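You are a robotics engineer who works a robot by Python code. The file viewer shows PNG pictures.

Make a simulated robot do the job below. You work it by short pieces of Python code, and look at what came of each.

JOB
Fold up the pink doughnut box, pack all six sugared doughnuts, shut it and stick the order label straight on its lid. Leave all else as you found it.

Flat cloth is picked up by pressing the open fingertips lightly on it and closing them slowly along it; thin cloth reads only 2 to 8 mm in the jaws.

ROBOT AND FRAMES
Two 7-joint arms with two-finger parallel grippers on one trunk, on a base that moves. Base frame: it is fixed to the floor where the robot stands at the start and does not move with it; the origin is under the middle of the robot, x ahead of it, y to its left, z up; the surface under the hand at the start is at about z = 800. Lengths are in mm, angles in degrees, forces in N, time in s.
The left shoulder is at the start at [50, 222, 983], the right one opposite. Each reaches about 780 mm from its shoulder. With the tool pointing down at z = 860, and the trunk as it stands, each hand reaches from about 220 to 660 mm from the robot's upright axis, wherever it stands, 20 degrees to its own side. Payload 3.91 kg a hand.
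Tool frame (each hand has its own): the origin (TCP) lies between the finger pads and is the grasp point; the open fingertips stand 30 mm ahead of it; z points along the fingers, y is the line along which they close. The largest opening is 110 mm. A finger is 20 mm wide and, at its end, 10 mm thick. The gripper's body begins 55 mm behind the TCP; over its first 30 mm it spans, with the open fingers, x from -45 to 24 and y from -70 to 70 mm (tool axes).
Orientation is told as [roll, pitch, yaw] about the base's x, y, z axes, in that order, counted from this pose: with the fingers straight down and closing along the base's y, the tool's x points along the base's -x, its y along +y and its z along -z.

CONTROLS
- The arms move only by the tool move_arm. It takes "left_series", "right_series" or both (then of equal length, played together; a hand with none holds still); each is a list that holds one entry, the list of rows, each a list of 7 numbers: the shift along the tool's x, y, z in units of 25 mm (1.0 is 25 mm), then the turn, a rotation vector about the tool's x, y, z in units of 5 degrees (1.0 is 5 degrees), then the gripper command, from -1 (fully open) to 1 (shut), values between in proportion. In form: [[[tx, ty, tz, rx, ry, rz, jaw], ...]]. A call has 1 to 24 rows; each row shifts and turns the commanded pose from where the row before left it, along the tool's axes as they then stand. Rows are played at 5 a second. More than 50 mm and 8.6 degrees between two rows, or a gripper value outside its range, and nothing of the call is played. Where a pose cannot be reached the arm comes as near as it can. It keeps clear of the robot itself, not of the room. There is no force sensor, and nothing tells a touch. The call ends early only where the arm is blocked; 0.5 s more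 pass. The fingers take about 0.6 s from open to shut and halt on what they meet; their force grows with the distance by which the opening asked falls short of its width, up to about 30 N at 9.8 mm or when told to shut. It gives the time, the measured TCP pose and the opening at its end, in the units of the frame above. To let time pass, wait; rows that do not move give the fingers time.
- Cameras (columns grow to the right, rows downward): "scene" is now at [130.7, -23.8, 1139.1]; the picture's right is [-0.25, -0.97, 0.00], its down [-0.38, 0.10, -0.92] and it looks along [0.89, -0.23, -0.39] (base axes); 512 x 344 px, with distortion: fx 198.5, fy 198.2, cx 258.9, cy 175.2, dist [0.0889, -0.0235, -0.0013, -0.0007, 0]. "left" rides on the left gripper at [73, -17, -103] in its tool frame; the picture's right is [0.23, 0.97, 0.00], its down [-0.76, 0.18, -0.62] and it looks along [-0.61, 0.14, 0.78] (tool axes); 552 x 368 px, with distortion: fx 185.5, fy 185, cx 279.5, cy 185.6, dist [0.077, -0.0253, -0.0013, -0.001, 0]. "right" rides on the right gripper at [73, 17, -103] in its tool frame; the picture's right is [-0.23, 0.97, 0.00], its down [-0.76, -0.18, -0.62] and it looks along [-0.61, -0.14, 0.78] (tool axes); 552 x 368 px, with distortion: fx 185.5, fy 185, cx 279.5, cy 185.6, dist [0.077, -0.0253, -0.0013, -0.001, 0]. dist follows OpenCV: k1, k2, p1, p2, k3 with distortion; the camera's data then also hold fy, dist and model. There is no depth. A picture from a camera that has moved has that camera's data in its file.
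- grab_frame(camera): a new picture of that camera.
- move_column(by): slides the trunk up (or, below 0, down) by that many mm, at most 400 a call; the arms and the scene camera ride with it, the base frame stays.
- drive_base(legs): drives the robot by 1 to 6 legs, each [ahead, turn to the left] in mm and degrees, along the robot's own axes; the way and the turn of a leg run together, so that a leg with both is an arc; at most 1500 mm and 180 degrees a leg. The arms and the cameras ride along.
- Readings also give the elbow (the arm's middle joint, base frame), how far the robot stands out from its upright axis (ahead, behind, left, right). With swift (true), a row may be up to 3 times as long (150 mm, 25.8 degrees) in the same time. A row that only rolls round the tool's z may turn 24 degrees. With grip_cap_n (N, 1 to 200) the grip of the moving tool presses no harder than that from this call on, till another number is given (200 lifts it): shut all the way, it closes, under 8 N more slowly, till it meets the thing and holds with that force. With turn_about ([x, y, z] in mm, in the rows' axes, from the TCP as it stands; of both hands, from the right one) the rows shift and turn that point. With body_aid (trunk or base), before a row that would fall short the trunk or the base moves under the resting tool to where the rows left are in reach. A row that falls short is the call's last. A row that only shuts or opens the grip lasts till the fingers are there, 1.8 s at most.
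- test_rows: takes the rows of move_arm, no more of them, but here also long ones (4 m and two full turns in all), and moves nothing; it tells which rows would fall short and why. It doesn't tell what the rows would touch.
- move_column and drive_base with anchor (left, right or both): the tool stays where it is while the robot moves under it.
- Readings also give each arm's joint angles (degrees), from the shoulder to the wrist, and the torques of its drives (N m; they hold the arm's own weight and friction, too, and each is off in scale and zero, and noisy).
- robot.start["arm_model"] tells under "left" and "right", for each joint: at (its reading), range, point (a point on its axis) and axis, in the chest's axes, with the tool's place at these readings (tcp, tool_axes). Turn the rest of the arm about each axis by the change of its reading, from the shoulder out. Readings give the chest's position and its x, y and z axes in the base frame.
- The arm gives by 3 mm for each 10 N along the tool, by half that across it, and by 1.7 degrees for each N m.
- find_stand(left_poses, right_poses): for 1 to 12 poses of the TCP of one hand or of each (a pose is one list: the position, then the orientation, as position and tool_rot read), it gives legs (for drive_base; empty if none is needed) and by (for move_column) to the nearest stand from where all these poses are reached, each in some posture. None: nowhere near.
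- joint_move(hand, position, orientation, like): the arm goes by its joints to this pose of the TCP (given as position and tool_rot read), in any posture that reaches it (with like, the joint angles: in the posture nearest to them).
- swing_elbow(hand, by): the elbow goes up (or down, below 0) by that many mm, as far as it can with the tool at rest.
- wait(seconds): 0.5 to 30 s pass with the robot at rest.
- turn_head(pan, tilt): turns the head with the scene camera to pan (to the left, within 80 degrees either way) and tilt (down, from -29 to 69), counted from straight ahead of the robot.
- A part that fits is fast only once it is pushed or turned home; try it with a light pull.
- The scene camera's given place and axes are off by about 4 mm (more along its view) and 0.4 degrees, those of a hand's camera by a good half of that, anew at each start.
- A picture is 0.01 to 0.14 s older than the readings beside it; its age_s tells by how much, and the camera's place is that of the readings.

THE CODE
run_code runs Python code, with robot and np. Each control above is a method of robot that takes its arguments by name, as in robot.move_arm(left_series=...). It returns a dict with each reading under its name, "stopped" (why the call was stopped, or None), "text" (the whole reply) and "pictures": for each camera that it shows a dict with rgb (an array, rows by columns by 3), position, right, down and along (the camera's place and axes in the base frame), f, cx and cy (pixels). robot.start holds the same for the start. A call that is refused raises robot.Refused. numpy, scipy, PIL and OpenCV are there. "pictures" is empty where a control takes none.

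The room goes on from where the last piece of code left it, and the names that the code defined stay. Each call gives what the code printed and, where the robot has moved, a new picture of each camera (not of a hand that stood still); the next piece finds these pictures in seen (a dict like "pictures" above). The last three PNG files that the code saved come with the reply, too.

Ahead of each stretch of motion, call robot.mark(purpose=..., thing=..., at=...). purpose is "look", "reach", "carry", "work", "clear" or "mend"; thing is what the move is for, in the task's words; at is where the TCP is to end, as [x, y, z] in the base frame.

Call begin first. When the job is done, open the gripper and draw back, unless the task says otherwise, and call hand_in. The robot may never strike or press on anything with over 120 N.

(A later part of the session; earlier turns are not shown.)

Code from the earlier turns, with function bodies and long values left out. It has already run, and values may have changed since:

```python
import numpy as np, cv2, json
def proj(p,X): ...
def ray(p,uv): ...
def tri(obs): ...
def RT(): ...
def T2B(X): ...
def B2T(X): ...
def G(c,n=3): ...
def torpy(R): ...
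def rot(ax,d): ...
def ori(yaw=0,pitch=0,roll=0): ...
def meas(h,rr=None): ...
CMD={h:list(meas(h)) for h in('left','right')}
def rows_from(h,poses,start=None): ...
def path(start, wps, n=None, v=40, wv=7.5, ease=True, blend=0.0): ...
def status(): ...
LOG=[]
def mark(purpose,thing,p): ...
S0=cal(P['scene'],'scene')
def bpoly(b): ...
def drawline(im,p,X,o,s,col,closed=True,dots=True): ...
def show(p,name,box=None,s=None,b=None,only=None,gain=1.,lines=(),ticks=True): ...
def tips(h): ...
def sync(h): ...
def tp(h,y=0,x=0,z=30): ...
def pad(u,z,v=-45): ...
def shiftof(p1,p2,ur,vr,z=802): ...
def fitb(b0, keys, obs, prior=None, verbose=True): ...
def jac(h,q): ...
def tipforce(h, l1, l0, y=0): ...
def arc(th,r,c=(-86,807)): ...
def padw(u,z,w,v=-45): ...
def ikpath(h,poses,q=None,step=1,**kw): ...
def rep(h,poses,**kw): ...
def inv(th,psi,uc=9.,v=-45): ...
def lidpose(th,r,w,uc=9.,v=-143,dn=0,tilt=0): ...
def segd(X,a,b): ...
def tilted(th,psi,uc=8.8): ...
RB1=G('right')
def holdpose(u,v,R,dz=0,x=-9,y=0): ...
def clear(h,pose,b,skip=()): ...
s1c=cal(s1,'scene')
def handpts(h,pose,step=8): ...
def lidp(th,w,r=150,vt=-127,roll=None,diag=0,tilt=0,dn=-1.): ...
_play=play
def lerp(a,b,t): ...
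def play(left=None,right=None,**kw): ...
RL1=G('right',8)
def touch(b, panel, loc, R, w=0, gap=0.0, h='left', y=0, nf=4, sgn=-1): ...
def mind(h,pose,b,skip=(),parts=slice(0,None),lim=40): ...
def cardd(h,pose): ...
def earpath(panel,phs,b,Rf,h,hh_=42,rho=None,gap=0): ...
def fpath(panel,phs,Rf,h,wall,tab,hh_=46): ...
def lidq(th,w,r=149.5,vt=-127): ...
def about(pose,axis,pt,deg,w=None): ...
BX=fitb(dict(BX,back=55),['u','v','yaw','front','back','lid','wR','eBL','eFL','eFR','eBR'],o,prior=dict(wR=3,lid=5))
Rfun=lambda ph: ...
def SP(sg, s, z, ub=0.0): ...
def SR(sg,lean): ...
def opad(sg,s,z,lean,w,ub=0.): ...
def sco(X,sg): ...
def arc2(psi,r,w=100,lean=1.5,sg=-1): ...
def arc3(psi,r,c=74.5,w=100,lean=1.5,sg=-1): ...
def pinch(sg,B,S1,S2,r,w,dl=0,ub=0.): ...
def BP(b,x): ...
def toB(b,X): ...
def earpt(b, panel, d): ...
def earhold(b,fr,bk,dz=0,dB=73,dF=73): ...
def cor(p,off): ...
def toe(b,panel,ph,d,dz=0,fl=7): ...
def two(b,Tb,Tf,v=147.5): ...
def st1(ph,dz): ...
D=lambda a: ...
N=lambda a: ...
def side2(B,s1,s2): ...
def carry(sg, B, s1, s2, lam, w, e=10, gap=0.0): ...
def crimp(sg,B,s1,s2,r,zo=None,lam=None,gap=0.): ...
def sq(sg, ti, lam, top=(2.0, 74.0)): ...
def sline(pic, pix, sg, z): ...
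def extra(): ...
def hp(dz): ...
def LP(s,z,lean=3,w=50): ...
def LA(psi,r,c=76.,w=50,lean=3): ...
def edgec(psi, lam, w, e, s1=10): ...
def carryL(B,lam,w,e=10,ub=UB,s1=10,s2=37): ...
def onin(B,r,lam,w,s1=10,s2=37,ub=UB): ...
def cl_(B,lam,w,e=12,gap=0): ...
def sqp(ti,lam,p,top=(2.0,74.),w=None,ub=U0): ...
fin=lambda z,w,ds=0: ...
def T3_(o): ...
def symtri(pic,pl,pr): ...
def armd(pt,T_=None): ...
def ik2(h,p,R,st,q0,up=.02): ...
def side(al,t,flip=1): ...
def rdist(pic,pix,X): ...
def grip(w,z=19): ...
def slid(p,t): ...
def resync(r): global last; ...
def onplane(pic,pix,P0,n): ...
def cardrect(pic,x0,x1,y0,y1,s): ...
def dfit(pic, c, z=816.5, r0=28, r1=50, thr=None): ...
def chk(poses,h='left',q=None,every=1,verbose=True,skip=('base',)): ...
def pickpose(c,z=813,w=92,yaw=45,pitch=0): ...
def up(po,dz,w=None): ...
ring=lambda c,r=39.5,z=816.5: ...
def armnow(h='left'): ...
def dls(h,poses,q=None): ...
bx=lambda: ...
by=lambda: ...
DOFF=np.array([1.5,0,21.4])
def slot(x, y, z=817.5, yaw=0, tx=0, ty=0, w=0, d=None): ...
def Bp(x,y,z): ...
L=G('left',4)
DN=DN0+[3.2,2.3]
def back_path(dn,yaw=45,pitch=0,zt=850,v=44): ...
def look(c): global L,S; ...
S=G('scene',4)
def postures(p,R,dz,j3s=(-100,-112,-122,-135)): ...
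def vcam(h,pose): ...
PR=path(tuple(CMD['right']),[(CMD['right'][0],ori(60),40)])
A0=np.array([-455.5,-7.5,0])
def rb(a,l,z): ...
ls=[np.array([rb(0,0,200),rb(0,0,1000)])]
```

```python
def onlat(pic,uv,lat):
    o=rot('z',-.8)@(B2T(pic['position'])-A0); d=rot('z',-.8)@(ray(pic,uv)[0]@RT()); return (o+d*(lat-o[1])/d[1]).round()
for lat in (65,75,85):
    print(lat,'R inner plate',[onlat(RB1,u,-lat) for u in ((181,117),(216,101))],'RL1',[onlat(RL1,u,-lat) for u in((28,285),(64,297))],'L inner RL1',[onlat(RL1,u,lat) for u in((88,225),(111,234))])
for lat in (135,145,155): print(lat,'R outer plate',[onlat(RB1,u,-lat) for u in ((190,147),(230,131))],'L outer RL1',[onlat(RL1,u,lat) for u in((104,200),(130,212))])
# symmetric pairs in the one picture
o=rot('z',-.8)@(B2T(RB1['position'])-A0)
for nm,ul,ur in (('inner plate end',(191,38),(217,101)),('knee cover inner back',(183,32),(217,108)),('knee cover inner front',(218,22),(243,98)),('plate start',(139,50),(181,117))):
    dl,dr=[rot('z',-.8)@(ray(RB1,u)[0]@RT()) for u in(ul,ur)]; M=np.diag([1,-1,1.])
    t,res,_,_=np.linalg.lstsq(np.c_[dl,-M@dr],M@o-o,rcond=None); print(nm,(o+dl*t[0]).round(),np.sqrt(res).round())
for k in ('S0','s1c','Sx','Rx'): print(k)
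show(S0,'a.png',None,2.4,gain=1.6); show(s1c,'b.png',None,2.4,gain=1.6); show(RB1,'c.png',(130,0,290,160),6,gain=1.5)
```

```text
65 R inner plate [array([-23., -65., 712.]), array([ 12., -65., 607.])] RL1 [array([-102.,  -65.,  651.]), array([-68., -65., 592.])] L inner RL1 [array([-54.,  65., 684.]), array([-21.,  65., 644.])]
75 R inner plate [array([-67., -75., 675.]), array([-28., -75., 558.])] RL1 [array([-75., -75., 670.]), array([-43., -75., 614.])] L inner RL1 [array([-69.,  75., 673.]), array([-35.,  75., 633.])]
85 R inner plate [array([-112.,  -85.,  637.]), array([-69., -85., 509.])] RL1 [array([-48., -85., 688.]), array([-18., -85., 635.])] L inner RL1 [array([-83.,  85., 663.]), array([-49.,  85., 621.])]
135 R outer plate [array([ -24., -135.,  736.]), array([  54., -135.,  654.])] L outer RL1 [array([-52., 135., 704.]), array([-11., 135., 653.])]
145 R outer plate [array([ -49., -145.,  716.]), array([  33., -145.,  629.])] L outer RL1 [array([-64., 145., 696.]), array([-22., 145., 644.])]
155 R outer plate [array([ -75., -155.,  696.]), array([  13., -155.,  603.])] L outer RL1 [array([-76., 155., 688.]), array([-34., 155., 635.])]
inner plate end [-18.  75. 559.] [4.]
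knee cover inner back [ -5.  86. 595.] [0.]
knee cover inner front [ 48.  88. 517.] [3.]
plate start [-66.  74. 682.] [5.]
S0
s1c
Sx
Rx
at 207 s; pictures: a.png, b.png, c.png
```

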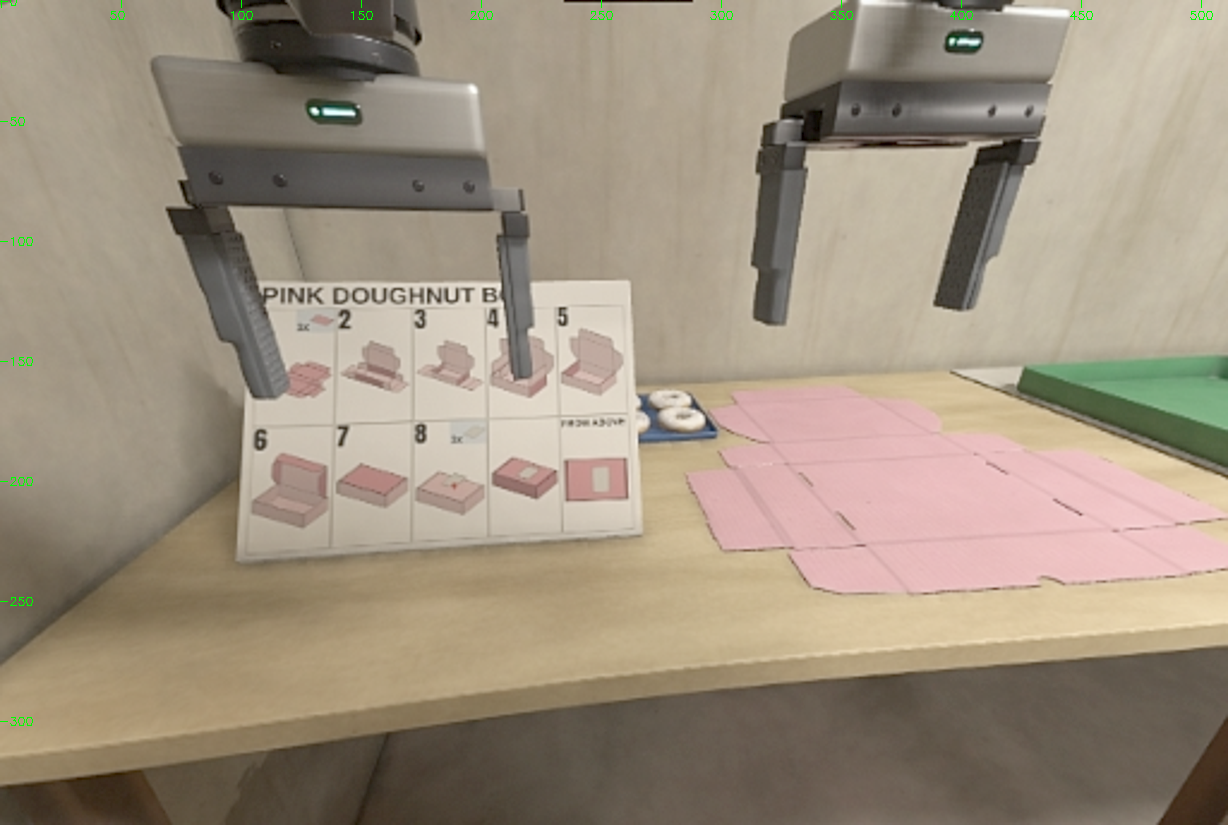

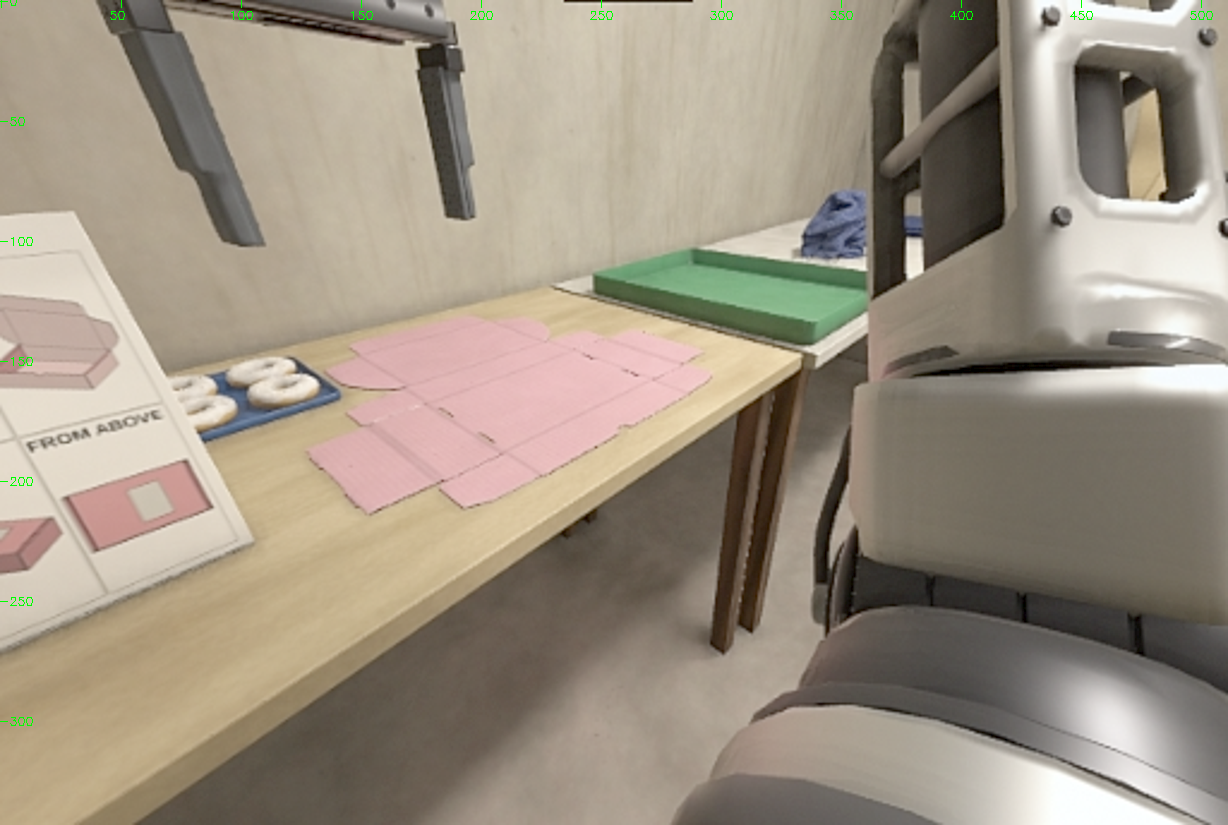

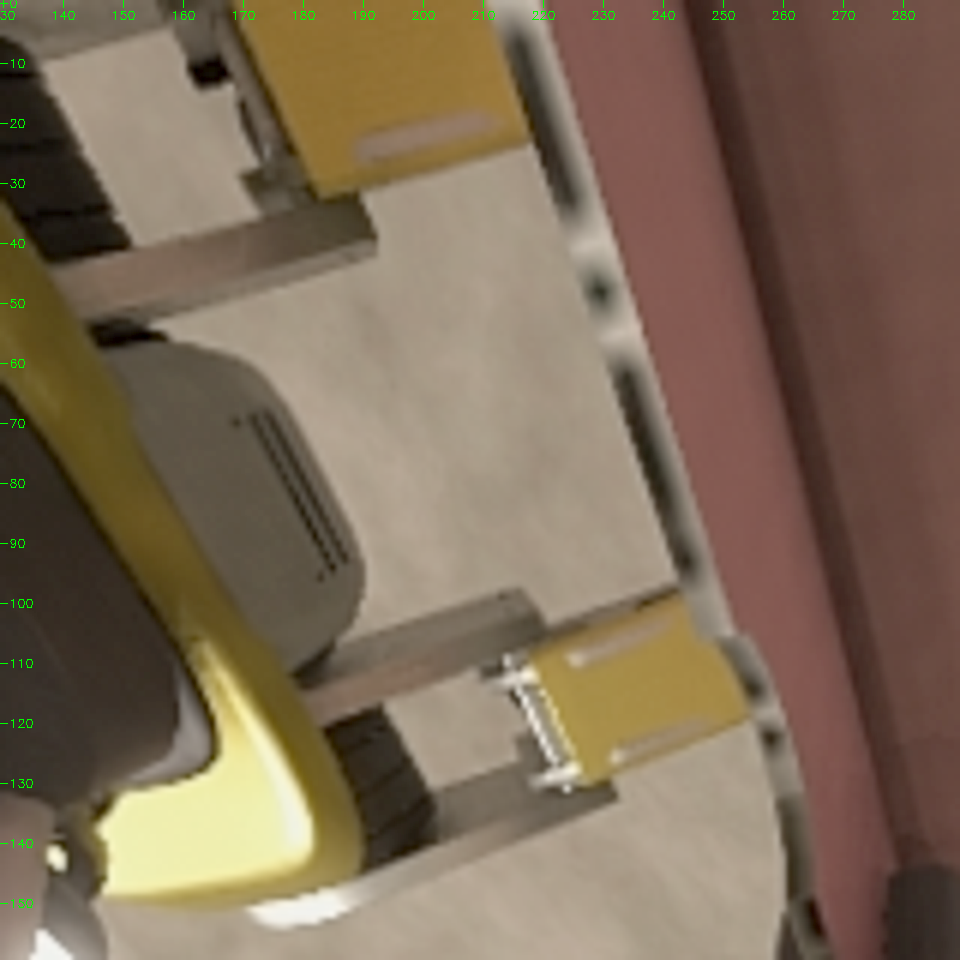

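```python
for l in LOG[-24:]: print(l['time_s'],l['chest axes'][2],l['chest position'],l['robot x, y, heading'],l['trunk travel left (down, up)'],bool(l['stopped']))
print([ (l['time_s'],l['chest axes'][2]) for l in LOG if abs(l['chest axes'][2][0])+abs(l['chest axes'][2][1])>0])
import pydoc
print([m for m in dir(robot) if not m.startswith('_')])
po=pickpose([338.3,263.2],809)
print(robot.find_stand(left_poses=[[float(x) for x in np.r_[T2B(po[0]),torpy(RT()@po[1])]]])['text'])
```

```text
141.4 [-0.0024, 0.0001, 1.0] [104.7, -476.8, 982.4] [108.0, -477.2, -7.4] [-225.0, 257.0] False
144.4 [-0.0016, -0.0002, 1.0] [105.4, -477.1, 981.2] [108.0, -477.2, -7.4] [-225.0, 257.0] False
149.1 [-0.0024, 0.0007, 1.0] [104.8, -475.6, 984.7] [108.0, -477.1, -7.3] [-225.0, 257.0] False
150.7 [-0.0014, -0.0001, 1.0] [105.6, -476.0, 985.9] [108.0, -477.2, -7.4] [-225.0, 257.0] False
153.7 [-0.0013, 0.0, 1.0] [106.9, -476.1, 984.4] [108.0, -477.2, -7.4] [-225.0, 257.0] False
157.9 [-0.0024, 0.0004, 1.0] [104.9, -477.0, 984.2] [108.0, -477.2, -7.4] [-225.0, 257.0] False
160.7 [-0.0035, 0.0003, 1.0] [105.2, -477.3, 983.8] [108.0, -477.1, -7.4] [-225.0, 257.0] False
161.4 [-0.0038, 0.0, 1.0] [105.0, -477.5, 983.9] [108.0, -477.2, -7.4] [-225.0, 257.0] False
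163.1 [-0.0037, 0.0, 1.0] [105.1, -477.4, 983.8] [108.0, -477.1, -7.4] [-225.0, 257.0] False
166.7 [0.0, 0.0, 1.0] [107.2, -476.2, 984.4] [108.0, -477.2, -7.4] [-225.0, 257.0] False
170.2 [-0.0001, 0.0, 1.0] [106.2, -477.0, 982.6] [108.0, -477.1, -7.4] [-225.0, 257.0] False
173.5 [0.0, 0.0, 1.0] [105.1, -477.3, 983.8] [108.0, -477.2, -7.4] [-225.0, 257.0] False
177.1 [0.0001, 0.0, 1.0] [105.7, -477.5, 1236.9] [108.0, -477.2, -7.4] [-480.0, 2.0] False
185.6 [-0.0002, -0.0002, 1.0] [157.9, -62.4, 1236.9] [154.8, -59.0, -51.6] [-480.0, 3.0] False
187.3 [0.0005, -0.0004, 1.0] [244.8, -175.3, 1236.4] [247.4, -173.8, -53.3] [-480.0, 3.0] False
190.7 [0.0, 0.0, 1.0] [244.7, -174.8, 1238.1] [247.7, -174.2, -53.3] [-480.0, 3.0] False
194.1 [0.0, 0.0, 1.0] [244.7, -174.8, 1238.1] [247.7, -174.2, -53.3] [-480.0, 3.0] False
196.5 [0.0, -0.0001, 1.0] [244.5, -175.3, 1233.6] [247.7, -174.3, -53.3] [-476.0, 6.0] True
196.5 [0.0, -0.0001, 1.0] [244.5, -175.3, 1233.6] [247.7, -174.3, -53.3] [-476.0, 6.0] True
198.7 [0.0, -0.0001, 1.0] [245.3, -173.9, 1235.3] [247.7, -174.2, -53.3] [-476.0, 6.0] False
200.4 [0.0, 0.0, 1.0] [245.2, -173.8, 1235.3] [247.7, -174.2, -53.3] [-476.0, 6.0] False
203.2 [0.0002, -0.0002, 1.0] [245.5, -176.8, 1243.1] [247.6, -174.3, -53.3] [-485.0, -2.0] True
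203.8 [0.0, 0.0, 1.0] [245.4, -176.5, 1243.6] [247.7, -174.2, -53.3] [-484.0, -1.0] True
206.9 [0.0, 0.0, 1.0] [245.5, -176.5, 1243.6] [247.7, -174.2, -53.3] [-484.0, -1.0] False
[(16.5, [-0.0005, 0.0001, 1.0]), (21.5, [-0.0004, 0.0001, 1.0]), (23.3, [-0.0004, 0.0001, 1.0]), (24.8, [-0.0008, 0.0002, 1.0]), (26.6, [-0.0003, 0.0001, 1.0]), (28.3, [-0.0013, 0.0002, 1.0]), (29.7, [-0.0012, -0.0001, 1.0]), (31.0, [-0.0009, 0.0002, 1.0]), (32.3, [-0.0007, 0.0001, 1.0]), (33.6, [-0.0004, 0.0001, 1.0]), (35.1, [-0.0009, 0.0001, 1.0]), (36.0, [-0.0016, 0.0002, 1.0]), (37.9, [-0.0004, 0.0001, 1.0]), (39.3, [-0.0006, 0.0002, 1.0]), (41.4, [-0.0008, 0.0002, 1.0]), (43.4, [-0.0008, 0.0001, 1.0]), (45.8, [-0.0005, 0.0, 1.0]), (50.9, [-0.0005, 0.0, 1.0]), (54.9, [-0.0006, -0.0003, 1.0]), (58.4, [-0.0005, 0.0, 1.0]), (61.8, [-0.0003, 0.0003, 1.0]), (64.3, [-0.0003, 0.0, 1.0]), (68.1, [-0.0005, 0.0001, 1.0]), (70.8, [-0.0003, 0.0002, 1.0]), (73.0, [-0.001, 0.0004, 1.0]), (74.5, [-0.0004, 0.0002, 1.0]), (78.0, [-0.0005, 0.0001, 1.0]), (80.3, [-0.0005, 0.0001, 1.0]), (83.7, [-0.0005, 0.0002, 1.0]), (86.2, [-0.0005, 0.0001, 1.0]), (89.5, [-0.0005, 0.0002, 1.0]), (92.3, [-0.0017, 0.0005, 1.0]), (95.3, [-0.0007, 0.0003, 1.0]), (98.4, [-0.0007, 0.0, 1.0]), (100.6, [-0.0008, 0.0004, 1.0]), (101.9, [-0.0013, -0.0001, 1.0]), (104.4, [-0.0001, 0.0, 1.0]), (107.2, [0.0001, 0.0, 1.0]), (110.8, [-0.0002, 0.0, 1.0]), (112.9, [-0.0008, 0.0, 1.0]), (115.6, [-0.001, -0.0002, 1.0]), (117.9, [-0.0008, -0.0001, 1.0]), (120.4, [-0.0016, 0.0007, 1.0]), (122.7, [-0.0022, 0.0002, 1.0]), (125.0, [-0.0026, 0.0005, 1.0]), (126.7, [-0.0031, 0.0005, 1.0]), (127.3, [-0.0029, 0.0007, 1.0]), (127.8, [-0.003, 0.0008, 1.0]), (129.7, [-0.0007, -0.0001, 1.0]), (134.3, [-0.0006, 0.0, 1.0]), (137.7, [-0.0007, -0.0001, 1.0]),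 (141.4, [-0.0024, 0.0001, 1.0]), (144.4, [-0.0016, -0.0002, 1.0]), (149.1, [-0.0024, 0.0007, 1.0]), (150.7, [-0.0014, -0.0001, 1.0]), (153.7, [-0.0013, 0.0, 1.0]), (157.9, [-0.0024, 0.0004, 1.0]), (160.7, [-0.0035, 0.0003, 1.0]), (161.4, [-0.0038, 0.0, 1.0]), (163.1, [-0.0037, 0.0, 1.0]), (170.2, [-0.0001, 0.0, 1.0]), (177.1, [0.0001, 0.0, 1.0]), (185.6, [-0.0002, -0.0002, 1.0]), (187.3, [0.0005, -0.0004, 1.0]), (196.5, [0.0, -0.0001, 1.0]), (196.5, [0.0, -0.0001, 1.0]), (198.7, [0.0, -0.0001, 1.0]), (203.2, [0.0002, -0.0002, 1.0])]
['Refused', 'start']
legs: []
by: -200.0
at 207 s; pictures: scene
```

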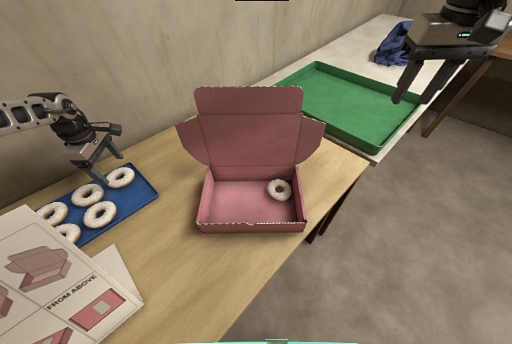

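```python
p_,R_,w_=CMD['right']
PR=[(p_,R_@rot('z',a),w_) for a in np.cumsum([12,22,23,23,23,20,10])]
print(torpy(PR[-1][1]).round(),dls('right',PR)[-1][0].round())
mark('look','gap between the robot and the table edge',p_)
_play(right=PR)
Rr=G('right',4); RG=Rr
show(Rr,'r.png',(0,20,240,260),5,gain=1.5,lines=[np.array([[-220,-300,800],[-220,800,800]])])
```

```text
[ -0.  -0. 177.] [ 121.   49. -119.   89.  -70.   87.   -9.]
left p [340.6 265.1 883.4] rpy [ 0.1 -0.1 44.9] w 91.5 | meas-cmd [2.4 0.5 3.4] [ 0.1 -0.  -0.1] q [  79   45 -113   42  -72   64  -96] elb [ 127.  417. 1193.]
right p [-227.6 -238.4 1143.2] rpy [ -0.2   0.  177. ] w 40.4 | meas-cmd [ 0.2 -0.8  2.2] [ 0.1 -0.2 -0.2] q [ 115   51 -109   88  -74   91   -8] elb [-506. -170. 1321.]
t 209.3 chest [-360.  311. 1243.] stopped None
at 209 s; pictures: scene, right, r.png
```

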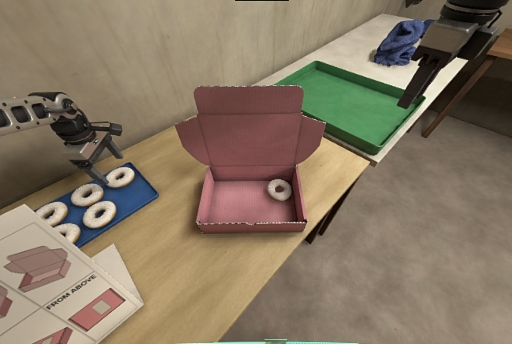

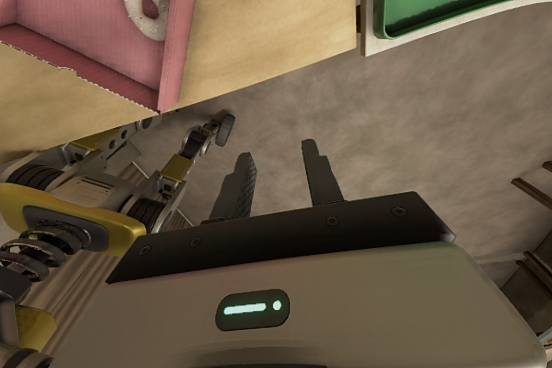

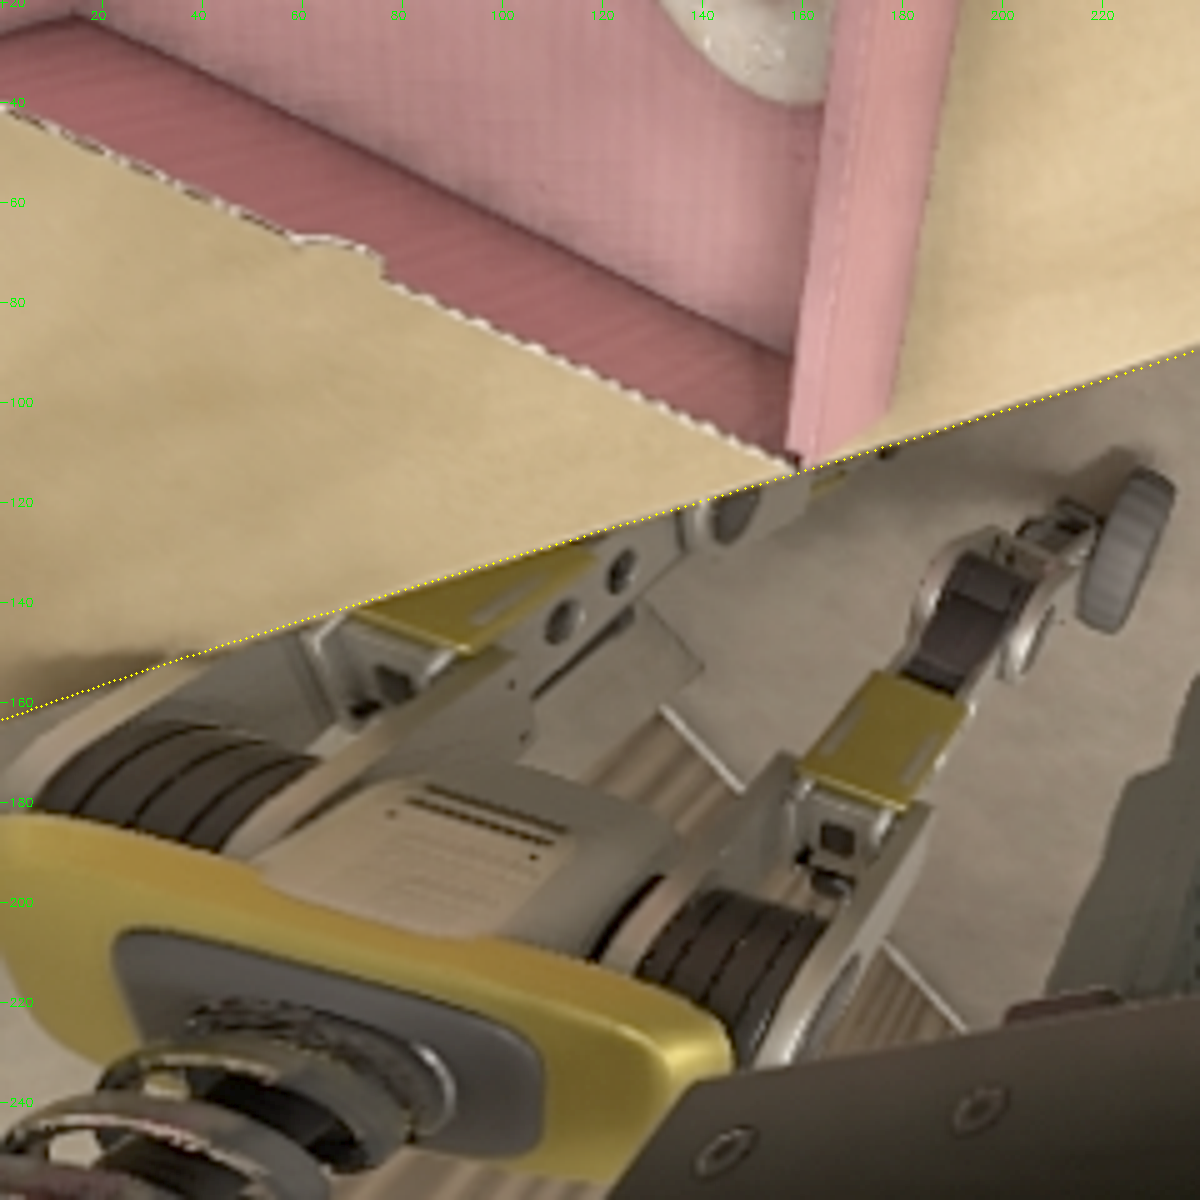

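```python
A1=B2T([247.7,-174.2,0]); Rh=rot('z',-45.1)
o=Rh.T@(B2T(RG['position'])-A1)
for nm,ul,ur in (('inner plate end',(100,149.5),(156.5,170.5)),('cover top inner',(93.5,150),(160,173)),('cover top outer',(71,141),(180.5,181)),('cover bottom inner',(119,130.5),(175,154)),('hip motor inner front',(63,171),(141,198)),('hip motor outer front',(34,164),(164,203)),('pelvis corner',(3,183),(143,226)),('knee inner',(146,122),(186,138))):
    dl,dr=[Rh.T@(ray(RG,u)[0]@RT()) for u in(ul,ur)]; M=np.diag([1,-1,1.])
    t,res,_,_=np.linalg.lstsq(np.c_[dl,-M@dr],M@o-o,rcond=None); X=o+dl*t[0]; print(nm,X.round(),np.sqrt(res).round(),'T',(A1+Rh@X).round())
def onlat2(uv,lat): d=Rh.T@(ray(RG,uv)[0]@RT()); return o+d*(lat-o[1])/d[1]
for lat in (145,152):
    for uv in ((186,181),(176,200),(160,230)): X=onlat2(uv,-lat)*[1,-1,1]; print('outer plate mirrored',X.round(),'T',(A1+Rh@X).round())
    for uv in ((36,153),(20,160),(4,170)): X=onlat2(uv,lat); print('outer plate left',X.round(),'T',(A1+Rh@X).round())
show(RG,'r.png',(0,110,130,210),10,gain=1.6)
```

```text
inner plate end [ 40.  76. 726.] [1.] T [-276.  339.  726.]
cover top inner [ 35.  88. 732.] [4.] T [-271.  351.  732.]
cover top outer [ 26. 151. 720.] [0.] T [-234.  401.  720.]
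cover bottom inner [ 52.  88. 621.] [2.] T [-259.  338.  621.]
hip motor inner front [ 25.  90. 832.] [6.] T [-277.  359.  832.]
hip motor outer front [ 19. 148. 834.] [6.] T [-241.  404.  834.]
pelvis corner [ 27. 139. 916.] [7.] T [-241.  393.  916.]
knee inner [ 35.  75. 481.] [7.] T [-280.  341.  481.]
outer plate mirrored [-87. 145. 595.] T [-317.  477.  595.]
outer plate mirrored [-134.  145.  673.] T [-350.  510.  673.]
outer plate mirrored [-200.  145.  781.] T [-397.  557.  781.]
outer plate left [ 51. 145. 826.] T [-220.  380.  826.]
outer plate left [ 54. 145. 864.] T [-217.  377.  864.]
outer plate left [ 51. 145. 900.] T [-220.  380.  900.]
outer plate mirrored [-48. 152. 635.] T [-285.  455.  635.]
outer plate mirrored [-92. 152. 707.] T [-316.  486.  707.]
outer plate mirrored [-155.  152.  809.] T [-360.  530.  809.]
outer plate left [ 42. 152. 819.] T [-221.  391.  819.]
outer plate left [ 46. 152. 858.] T [-218.  388.  858.]
outer plate left [ 42. 152. 894.] T [-221.  391.  894.]
at 209 s; pictures: r.png
```

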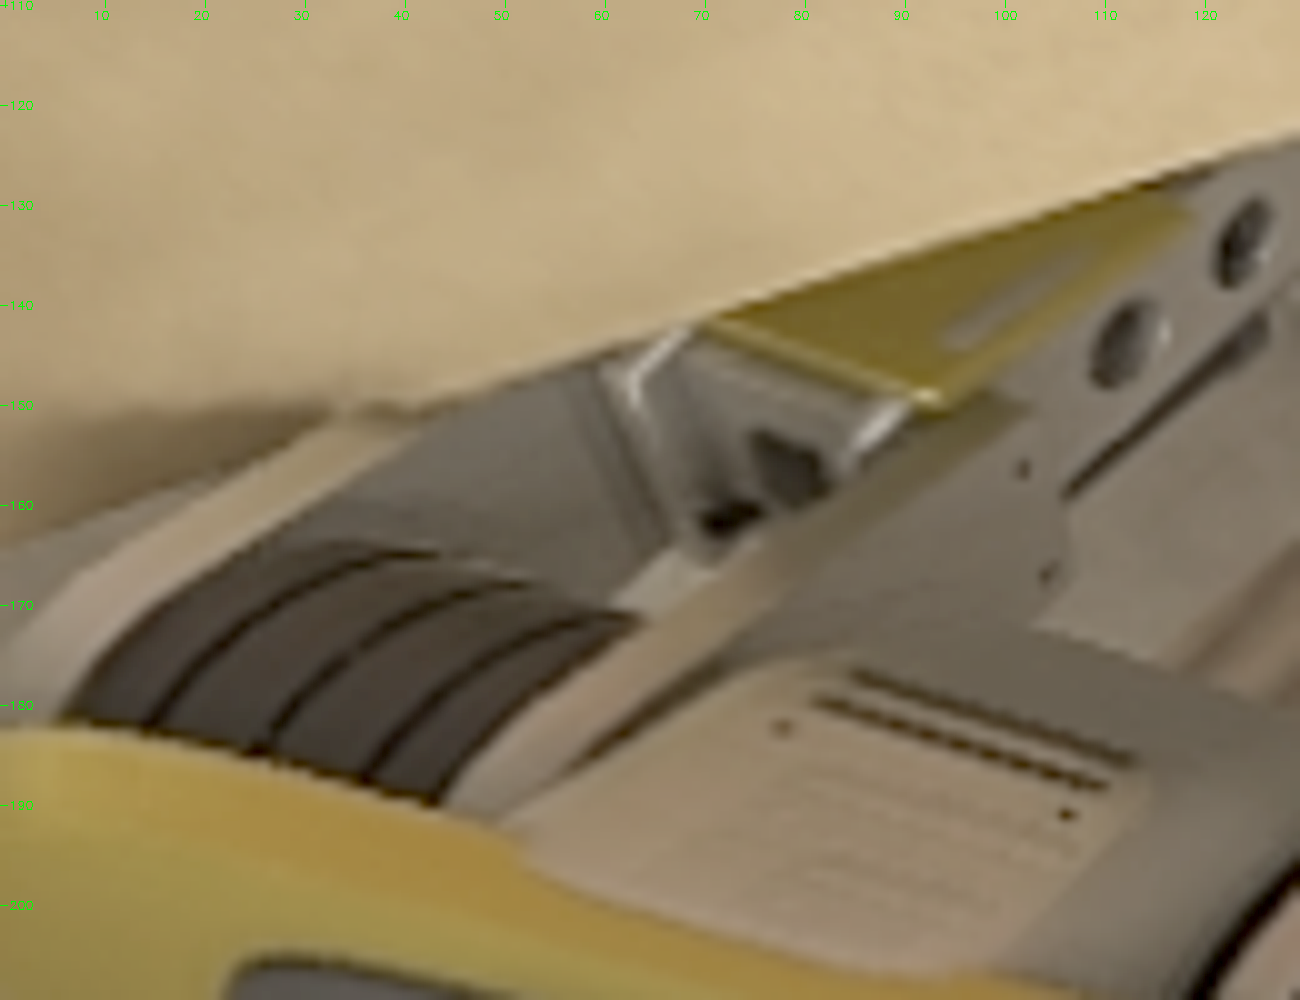

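```python
mark('mend','leg clear of the table edge',meas('left')[0])
r_=robot.drive_base(legs=[[-22,0]],anchor='left'); resync(r_); status()
Rr=G('right',4); show(Rr,'r.png',(0,110,130,210),10,gain=1.6)
c=look([338.3,263.2])
```

```text
robot T [-377.  330.    0.] -45.2 stands out [612.0, 293.0, 507.0, 511.0] trunk [-484.0, -1.0] None
left p [339.5 264.2 884.6] rpy [ 0.1 -0.1 44.9] w 91.5 | meas-cmd [0. 0. 0.] [0. 0. 0.] q [  76   36 -110   25  -68   68 -103] elb [ 102.  390. 1175.]
right p [-244.6 -221.5 1141.7] rpy [ -0.2   0.1 177. ] w 40.4 | meas-cmd [0. 0. 0.] [0. 0. 0.] q [ 115   51 -109   88  -75   91   -8] elb [-523. -151. 1323.]
t 210.3 chest [-378.  327. 1242.] stopped None
doughnut (array([337.3, 264.6]), np.float64(79.3), 60, np.float64(0.9)) arm-card 59
at 210 s; pictures: scene, right, r.png, l.png
```

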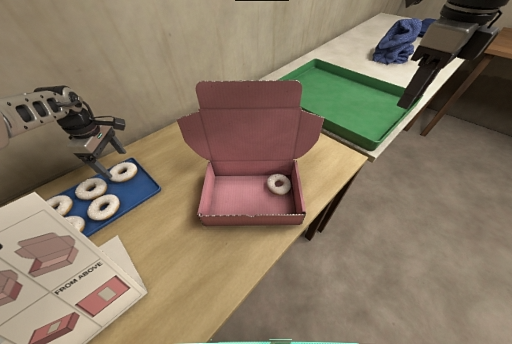

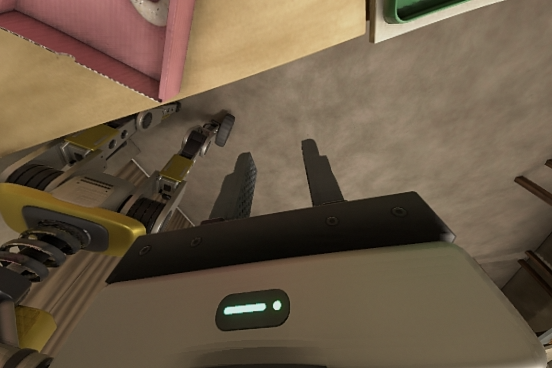

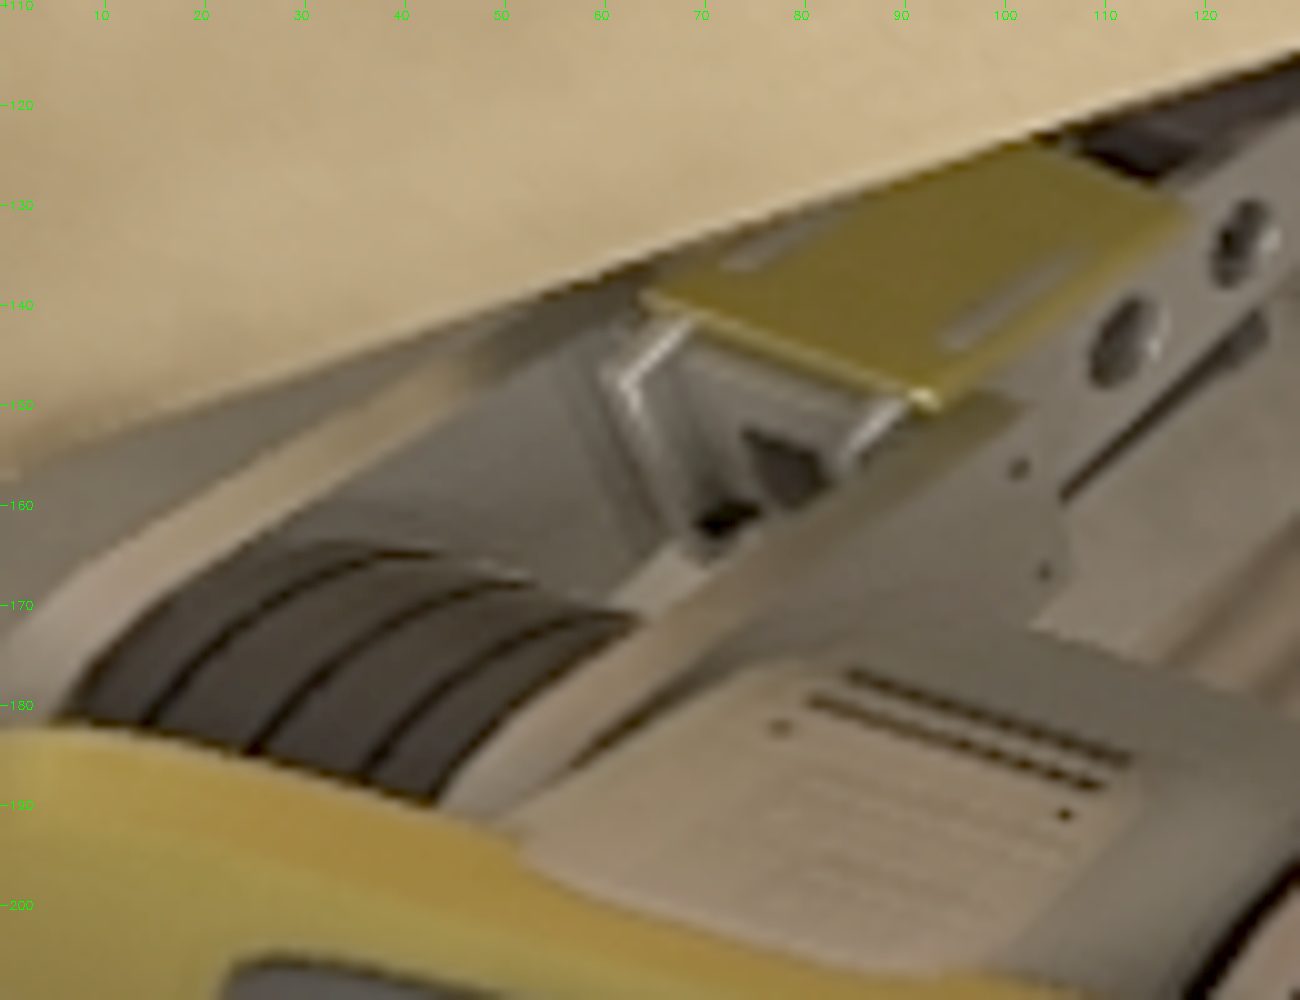

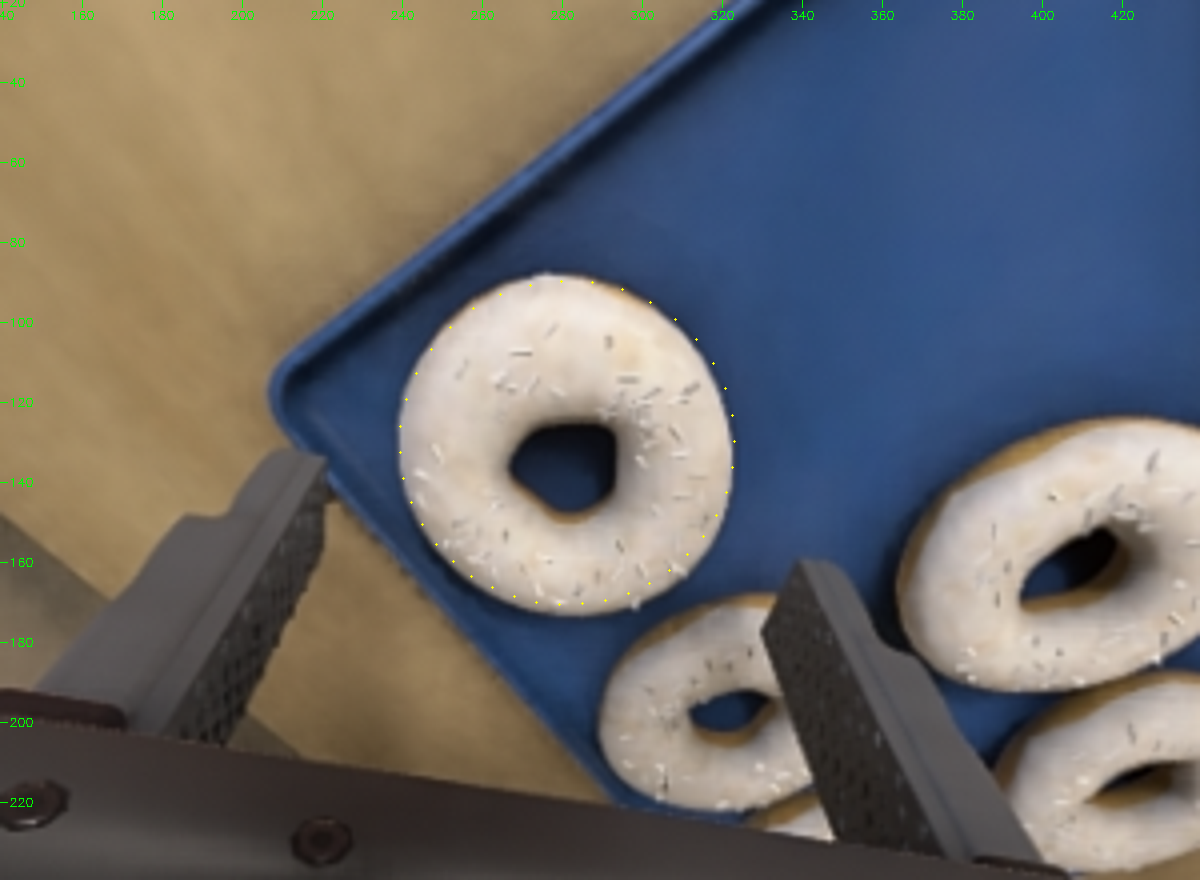

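```python
DN[5]=[337.5,264.2]
for dz in (0,-25,-35):
    print('chest',1242+dz)
    for i,pit in ((0,0),(0,8),(1,0),(3,0),(3,-8),(4,0),(4,-8),(5,-8),(5,-12)):
        po=pickpose(DN[i],809,pitch=pit); sh=armnow()[1]+[0,0,dz]
        print('  D',i,pit,'reach',round(np.linalg.norm(po[0]-190*po[1][:,2]-sh)),postures(po[0],po[1],dz))
```

```text
chest 1242
  D 0 0 reach 477 [(-100, 1203, 34), (-112, 1210, 38), (-122, 1217, 41), (-135, 1227, 46)]
  D 0 8 reach 498 [(-100, 1200, 40), (-112, 1207, 44), (-122, 1214, 48), (-135, 1224, 54)]
  D 1 0 reach 486 [(-100, 1185, 36), (-112, 1198, 43), (-122, 1210, 49), (-135, 1226, 56)]
  D 3 0 reach 563 [(-100, 1169, 46), (-112, 1178, 54), (-122, 1185, 60), (-135, 1193, 67)]
  D 3 -8 reach 544 [(-100, 1176, 47), (-112, 1187, 55), (-122, 1196, 62), (-135, 1207, 70)]
  D 4 0 reach 571 [(-100, 1158, 41), (-112, 1167, 49), (-122, 1175, 55), (-135, 1183, 61)]
  D 4 -8 reach 556 [(-100, 1164, 43), (-112, 1176, 53), (-122, 1185, 59), (-135, 1197, 67)]
  D 5 -8 reach 582 [(-100, 1143, 25), (-112, 1150, 30), (-122, 1154, 35), (-135, 1160, 41)]
  D 5 -12 reach 578 [(-100, 1145, 26), (-112, 1154, 33), (-122, 1160, 39), (-135, 1167, 46)]
chest 1217
  D 0 0 reach 466 [(-100, 1188, 26), (-112, 1194, 30), (-122, 1200, 33), (-135, 1209, 38)]
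  D 0 8 reach 487 [(-100, 1185, 31), (-112, 1192, 35), (-122, 1198, 39), (-135, 1207, 45)]
  D 1 0 reach 476 [(-100, 1171, 30), (-112, 1184, 37), (-122, 1196, 43), (-135, 1212, 51)]
  D 3 0 reach 554 [(-100, 1159, 39), (-112, 1169, 48), (-122, 1177, 54), (-135, 1187, 63)]
  D 3 -8 reach 535 [(-100, 1165, 39), (-112, 1176, 48), (-122, 1185, 55), (-135, 1197, 64)]
  D 4 0 reach 562 [(-100, 1149, 34), (-112, 1160, 45), (-122, 1169, 53), (-135, 1180, 61)]
  D 4 -8 reach 546 [(-100, 1153, 37), (-112, 1166, 47), (-122, 1177, 55), (-135, 1190, 64)]
  D 5 -8 reach 573 [(-100, 1137, 21), (-112, 1147, 31), (-122, 1155, 37), (-135, 1164, 44)]
  D 5 -12 reach 569 [(-100, 1137, 22), (-112, 1149, 31), (-122, 1158, 38), (-135, 1168, 46)]
chest 1207
  D 0 0 reach 462 [(-100, 1181, 23), (-112, 1187, 26), (-122, 1193, 29), (-135, 1201, 34)]
  D 0 8 reach 484 [(-100, 1179, 27), (-112, 1185, 31), (-122, 1191, 35), (-135, 1200, 40)]
  D 1 0 reach 472 [(-100, 1165, 27), (-112, 1178, 34), (-122, 1190, 41), (-135, 1206, 48)]
  D 3 0 reach 551 [(-100, 1155, 36), (-112, 1165, 44), (-122, 1173, 51), (-135, 1184, 60)]
  D 3 -8 reach 532 [(-100, 1160, 36), (-112, 1171, 45), (-122, 1180, 52), (-135, 1192, 61)]
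  D 4 0 reach 558 [(-100, 1145, 29), (-112, 1157, 41), (-122, 1166, 51), (-135, 1177, 59)]
  D 4 -8 reach 543 [(-100, 1148, 33), (-112, 1162, 44), (-122, 1173, 53), (-135, 1187, 62)]
  D 5 -8 reach 570 [(-100, 1133, 18), (-112, 1144, 29), (-122, 1153, 37), (-135, 1163, 44)]
  D 5 -12 reach 566 [(-100, 1134, 18), (-112, 1146, 30), (-122, 1155, 37), (-135, 1167, 46)]
at 210 s; pictures: none, as the robot has not moved
```

```python
def at(c,R,w,z=816.5,dz=21.5): return (np.array([c[0],c[1],z])-R@np.array([0,0,dz]),R,w)
def pick(c,name,pitch=0,yaw=45,dz=21.5,dry=False):
    off=meas('left')[0]-CMD['left'][0]; off[2]=np.clip(off[2],-1.5,1.5)
    g=cor(at(c,ori(yaw,pitch),90,dz=dz),off)
    P=path(tuple(CMD['left']),[(g[0]-g[1][:,2]*22,g[1],91),g],v=20)
    t=robot.test_rows(left_series=[rows_from('left',P)])['text']; print(t)
    if dry or 'every row is in reach' not in t: return None
    mark('reach',name,g[0]+off)
    if not play(left=P+[(g[0],g[1],0)],grip_cap_n=4): return None
    return held(c)
def held(c):
    global L,S
    L=G('left',4); S=G('scene',3); p,R,w=meas('left')
    f=dfit(L,c); d=R.T@(np.r_[f[0],816.5]-p); print('fit',f,'in tool',d.round(1),'w',w,'arm-card',round(armd(armnow())))
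    show(L,'l.png',(140,60,440,260),3,lines=[ring(f[0])]); return d
d=pick([337.3,264.6],'second sugared doughnut',pitch=-10)
```

```text
every row is in reach
left p [335.4 262.4 838.6] rpy [  0.  -10.1  45. ] w 78.4 | meas-cmd [0.7 0.4 0.9] [ 0.1 -0.1 -0. ] q [  72   31 -115   24  -75   61  -95] elb [  91.  371. 1146.]
right p [-244.5 -222.  1141.7] rpy [ -0.2   0.1 177. ] w 40.4 | meas-cmd [ 0.1 -0.5  0. ] [0. 0. 0.] q [ 115   51 -109   88  -75   91   -8] elb [-521. -153. 1322.]
t 213.7 chest [-378.  326. 1242.] stopped None
fit (array([340.2, 262.9]), np.float64(78.3), 37, np.float64(0.8)) in tool [ 0.2 -3.  22.4] w 78.4 arm-card 32
at 214 s; pictures: scene, left, l.png
```

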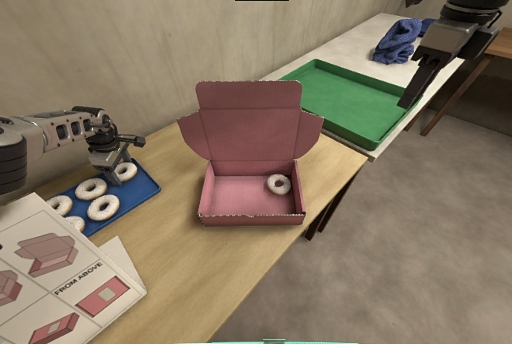

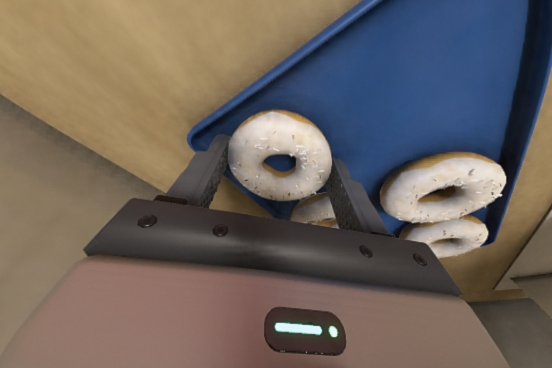

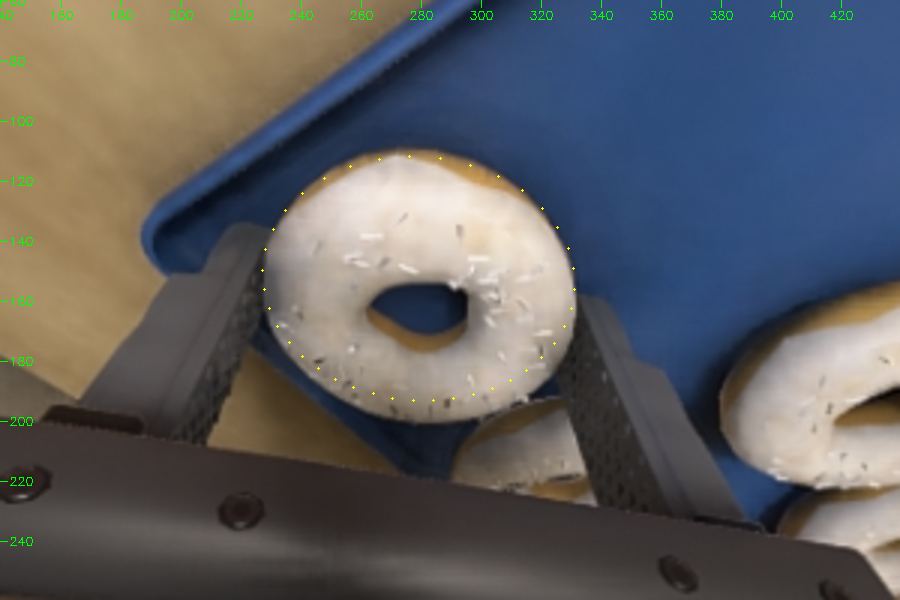

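```python
def slot(x,y,z=818.3,yaw=0,tx=0,ty=0,w=0,d=None,pitch=0):
    R=rot(by(),-tx)@rot(bx(),-ty)@ori(BX['yaw']+45+yaw,pitch); c=BP(BX,[x,y,0]); c[2]=z
    return (c-R@(DOFF if d is None else np.array(d,float)),R,w)
def extent(po):
    H_=toB(BX,np.vstack(handpts('left',(po[0],po[1],84),3)[:4])); lo=H_[H_[:,2]<75]
    print('fingers x',lo[:,0].min().round(1),lo[:,0].max().round(1),'y',lo[:,1].min().round(1),lo[:,1].max().round(1),'zmin',(H_[:,2].min()+BX['z']).round(1),mind('left',(po[0],po[1],84),BX,skip=('base',),lim=9))
def carry_path(hv,pitch=0,v=42):
    c0=tuple(CMD['left']); xb=toB(BX,hv[0])[0]
    W=[up(c0,42),(np.array([190,262,932.]),ori(38,pitch),0),(Bp(0,170,938),ori(15,pitch),0)]
    if c0[0][1]>300: W[0]=up(c0,48)
    if xb[1]<30: W+=[(Bp(np.clip(xb[0],-30,12),xb[1]+60,935),lerp(hv,(0,ori(3,pitch),0),.4)[1],0)]
    W+=[up(hv,48),hv]
    return path(c0,W,v=v,blend=.9)
def inbox(lines=()):
    global L,S
    L=G('left',4); S=G('scene',4)
    show(L,'l.png',(80,0,500,290),3,BX,only=['base','back','front','tR','tL'],lines=[ring(BP(BX,[a,b_,0])) for a,b_ in lines],gain=1.2)
DOFF=np.array([.2,-1,22.4]); offL=np.array([.5,.3,.5])
for yw in (0,-3,-5): extent(slot(43,-1.5,yaw=yw,pitch=-10))
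hv=cor(slot(35,6,856,yaw=-3,pitch=-10),offL); P=carry_path(hv,-10); chk([(a,b_,80) for a,b_,_ in P],every=4)
mark('carry','second sugared doughnut into the box',slot(43,-1.5,yaw=-3,pitch=-10)[0])
play(left=P); PLACED=[(42.5,-82.5)]; inbox(PLACED)
```

```text
fingers x -12.8 87.6 y -55.9 44.6 zmin 809.1 {'back': 6, 'lid': 5}
fingers x -11.3 85.8 y -57.1 46.4 zmin 809.1 {'back': 7, 'lid': 6}
fingers x -10.3 84.5 y -57.8 47.5 zmin 809.1 {'back': 8, 'lid': 7}
0 [335. 262. 854.] q [  75   35 -116   32  -77   61  -91] elb [  98.  385. 1169.] armcard,handcard,armbox,handbox,jmargin,reach (48, 179, 152, 113, 30, 574)
4 [216. 261. 922.] q [  94   55 -122   88  -96   66  -60] elb [ 112.  483. 1245.] armcard,handcard,armbox,handbox,jmargin,reach (78, 107, 121, 72, 25, 449)
8 [ 98. 167. 937.] q [  95   41 -120  101 -100   69  -53] elb [ 111.  410. 1253.] armcard,handcard,armbox,handbox,jmargin,reach (107, 144, 82, 45, 27, 403)
12 [  1.  40. 931.] q [  91   16 -115   87  -98   70  -61] elb [  66.  285. 1237.] armcard,handcard,armbox,handbox,jmargin,reach (142, 273, 63, 32, 32, 451)
15 [-18.   5. 878.] q [  83    6 -116   73  -99   66  -65] elb [  34.  249. 1198.] armcard,handcard,armbox,handbox,jmargin,reach (138, 308, 47, 17, 29, 493)
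min [ 48  92  47  17  25 403] maxreach 574
left p [-17.1   6.7 877.3] rpy [  0.  -10.   -2.8] w 78.3 | meas-cmd [ 0.5  1.5 -0.3] [ 0.  0. -0.] q [  82    6 -115   73 -100   67  -65] elb [  34.  250. 1194.]
right p [-243.3 -222.  1142.3] rpy [ -0.2   0.  177. ] w 40.4 | meas-cmd [ 1.3 -0.4  0.6] [0.  0.1 0. ] q [ 115   51 -109   88  -75   91   -8] elb [-521. -153. 1322.]
t 217.3 chest [-376.  327. 1242.] stopped None
at 217 s; pictures: scene, left, l.png
```

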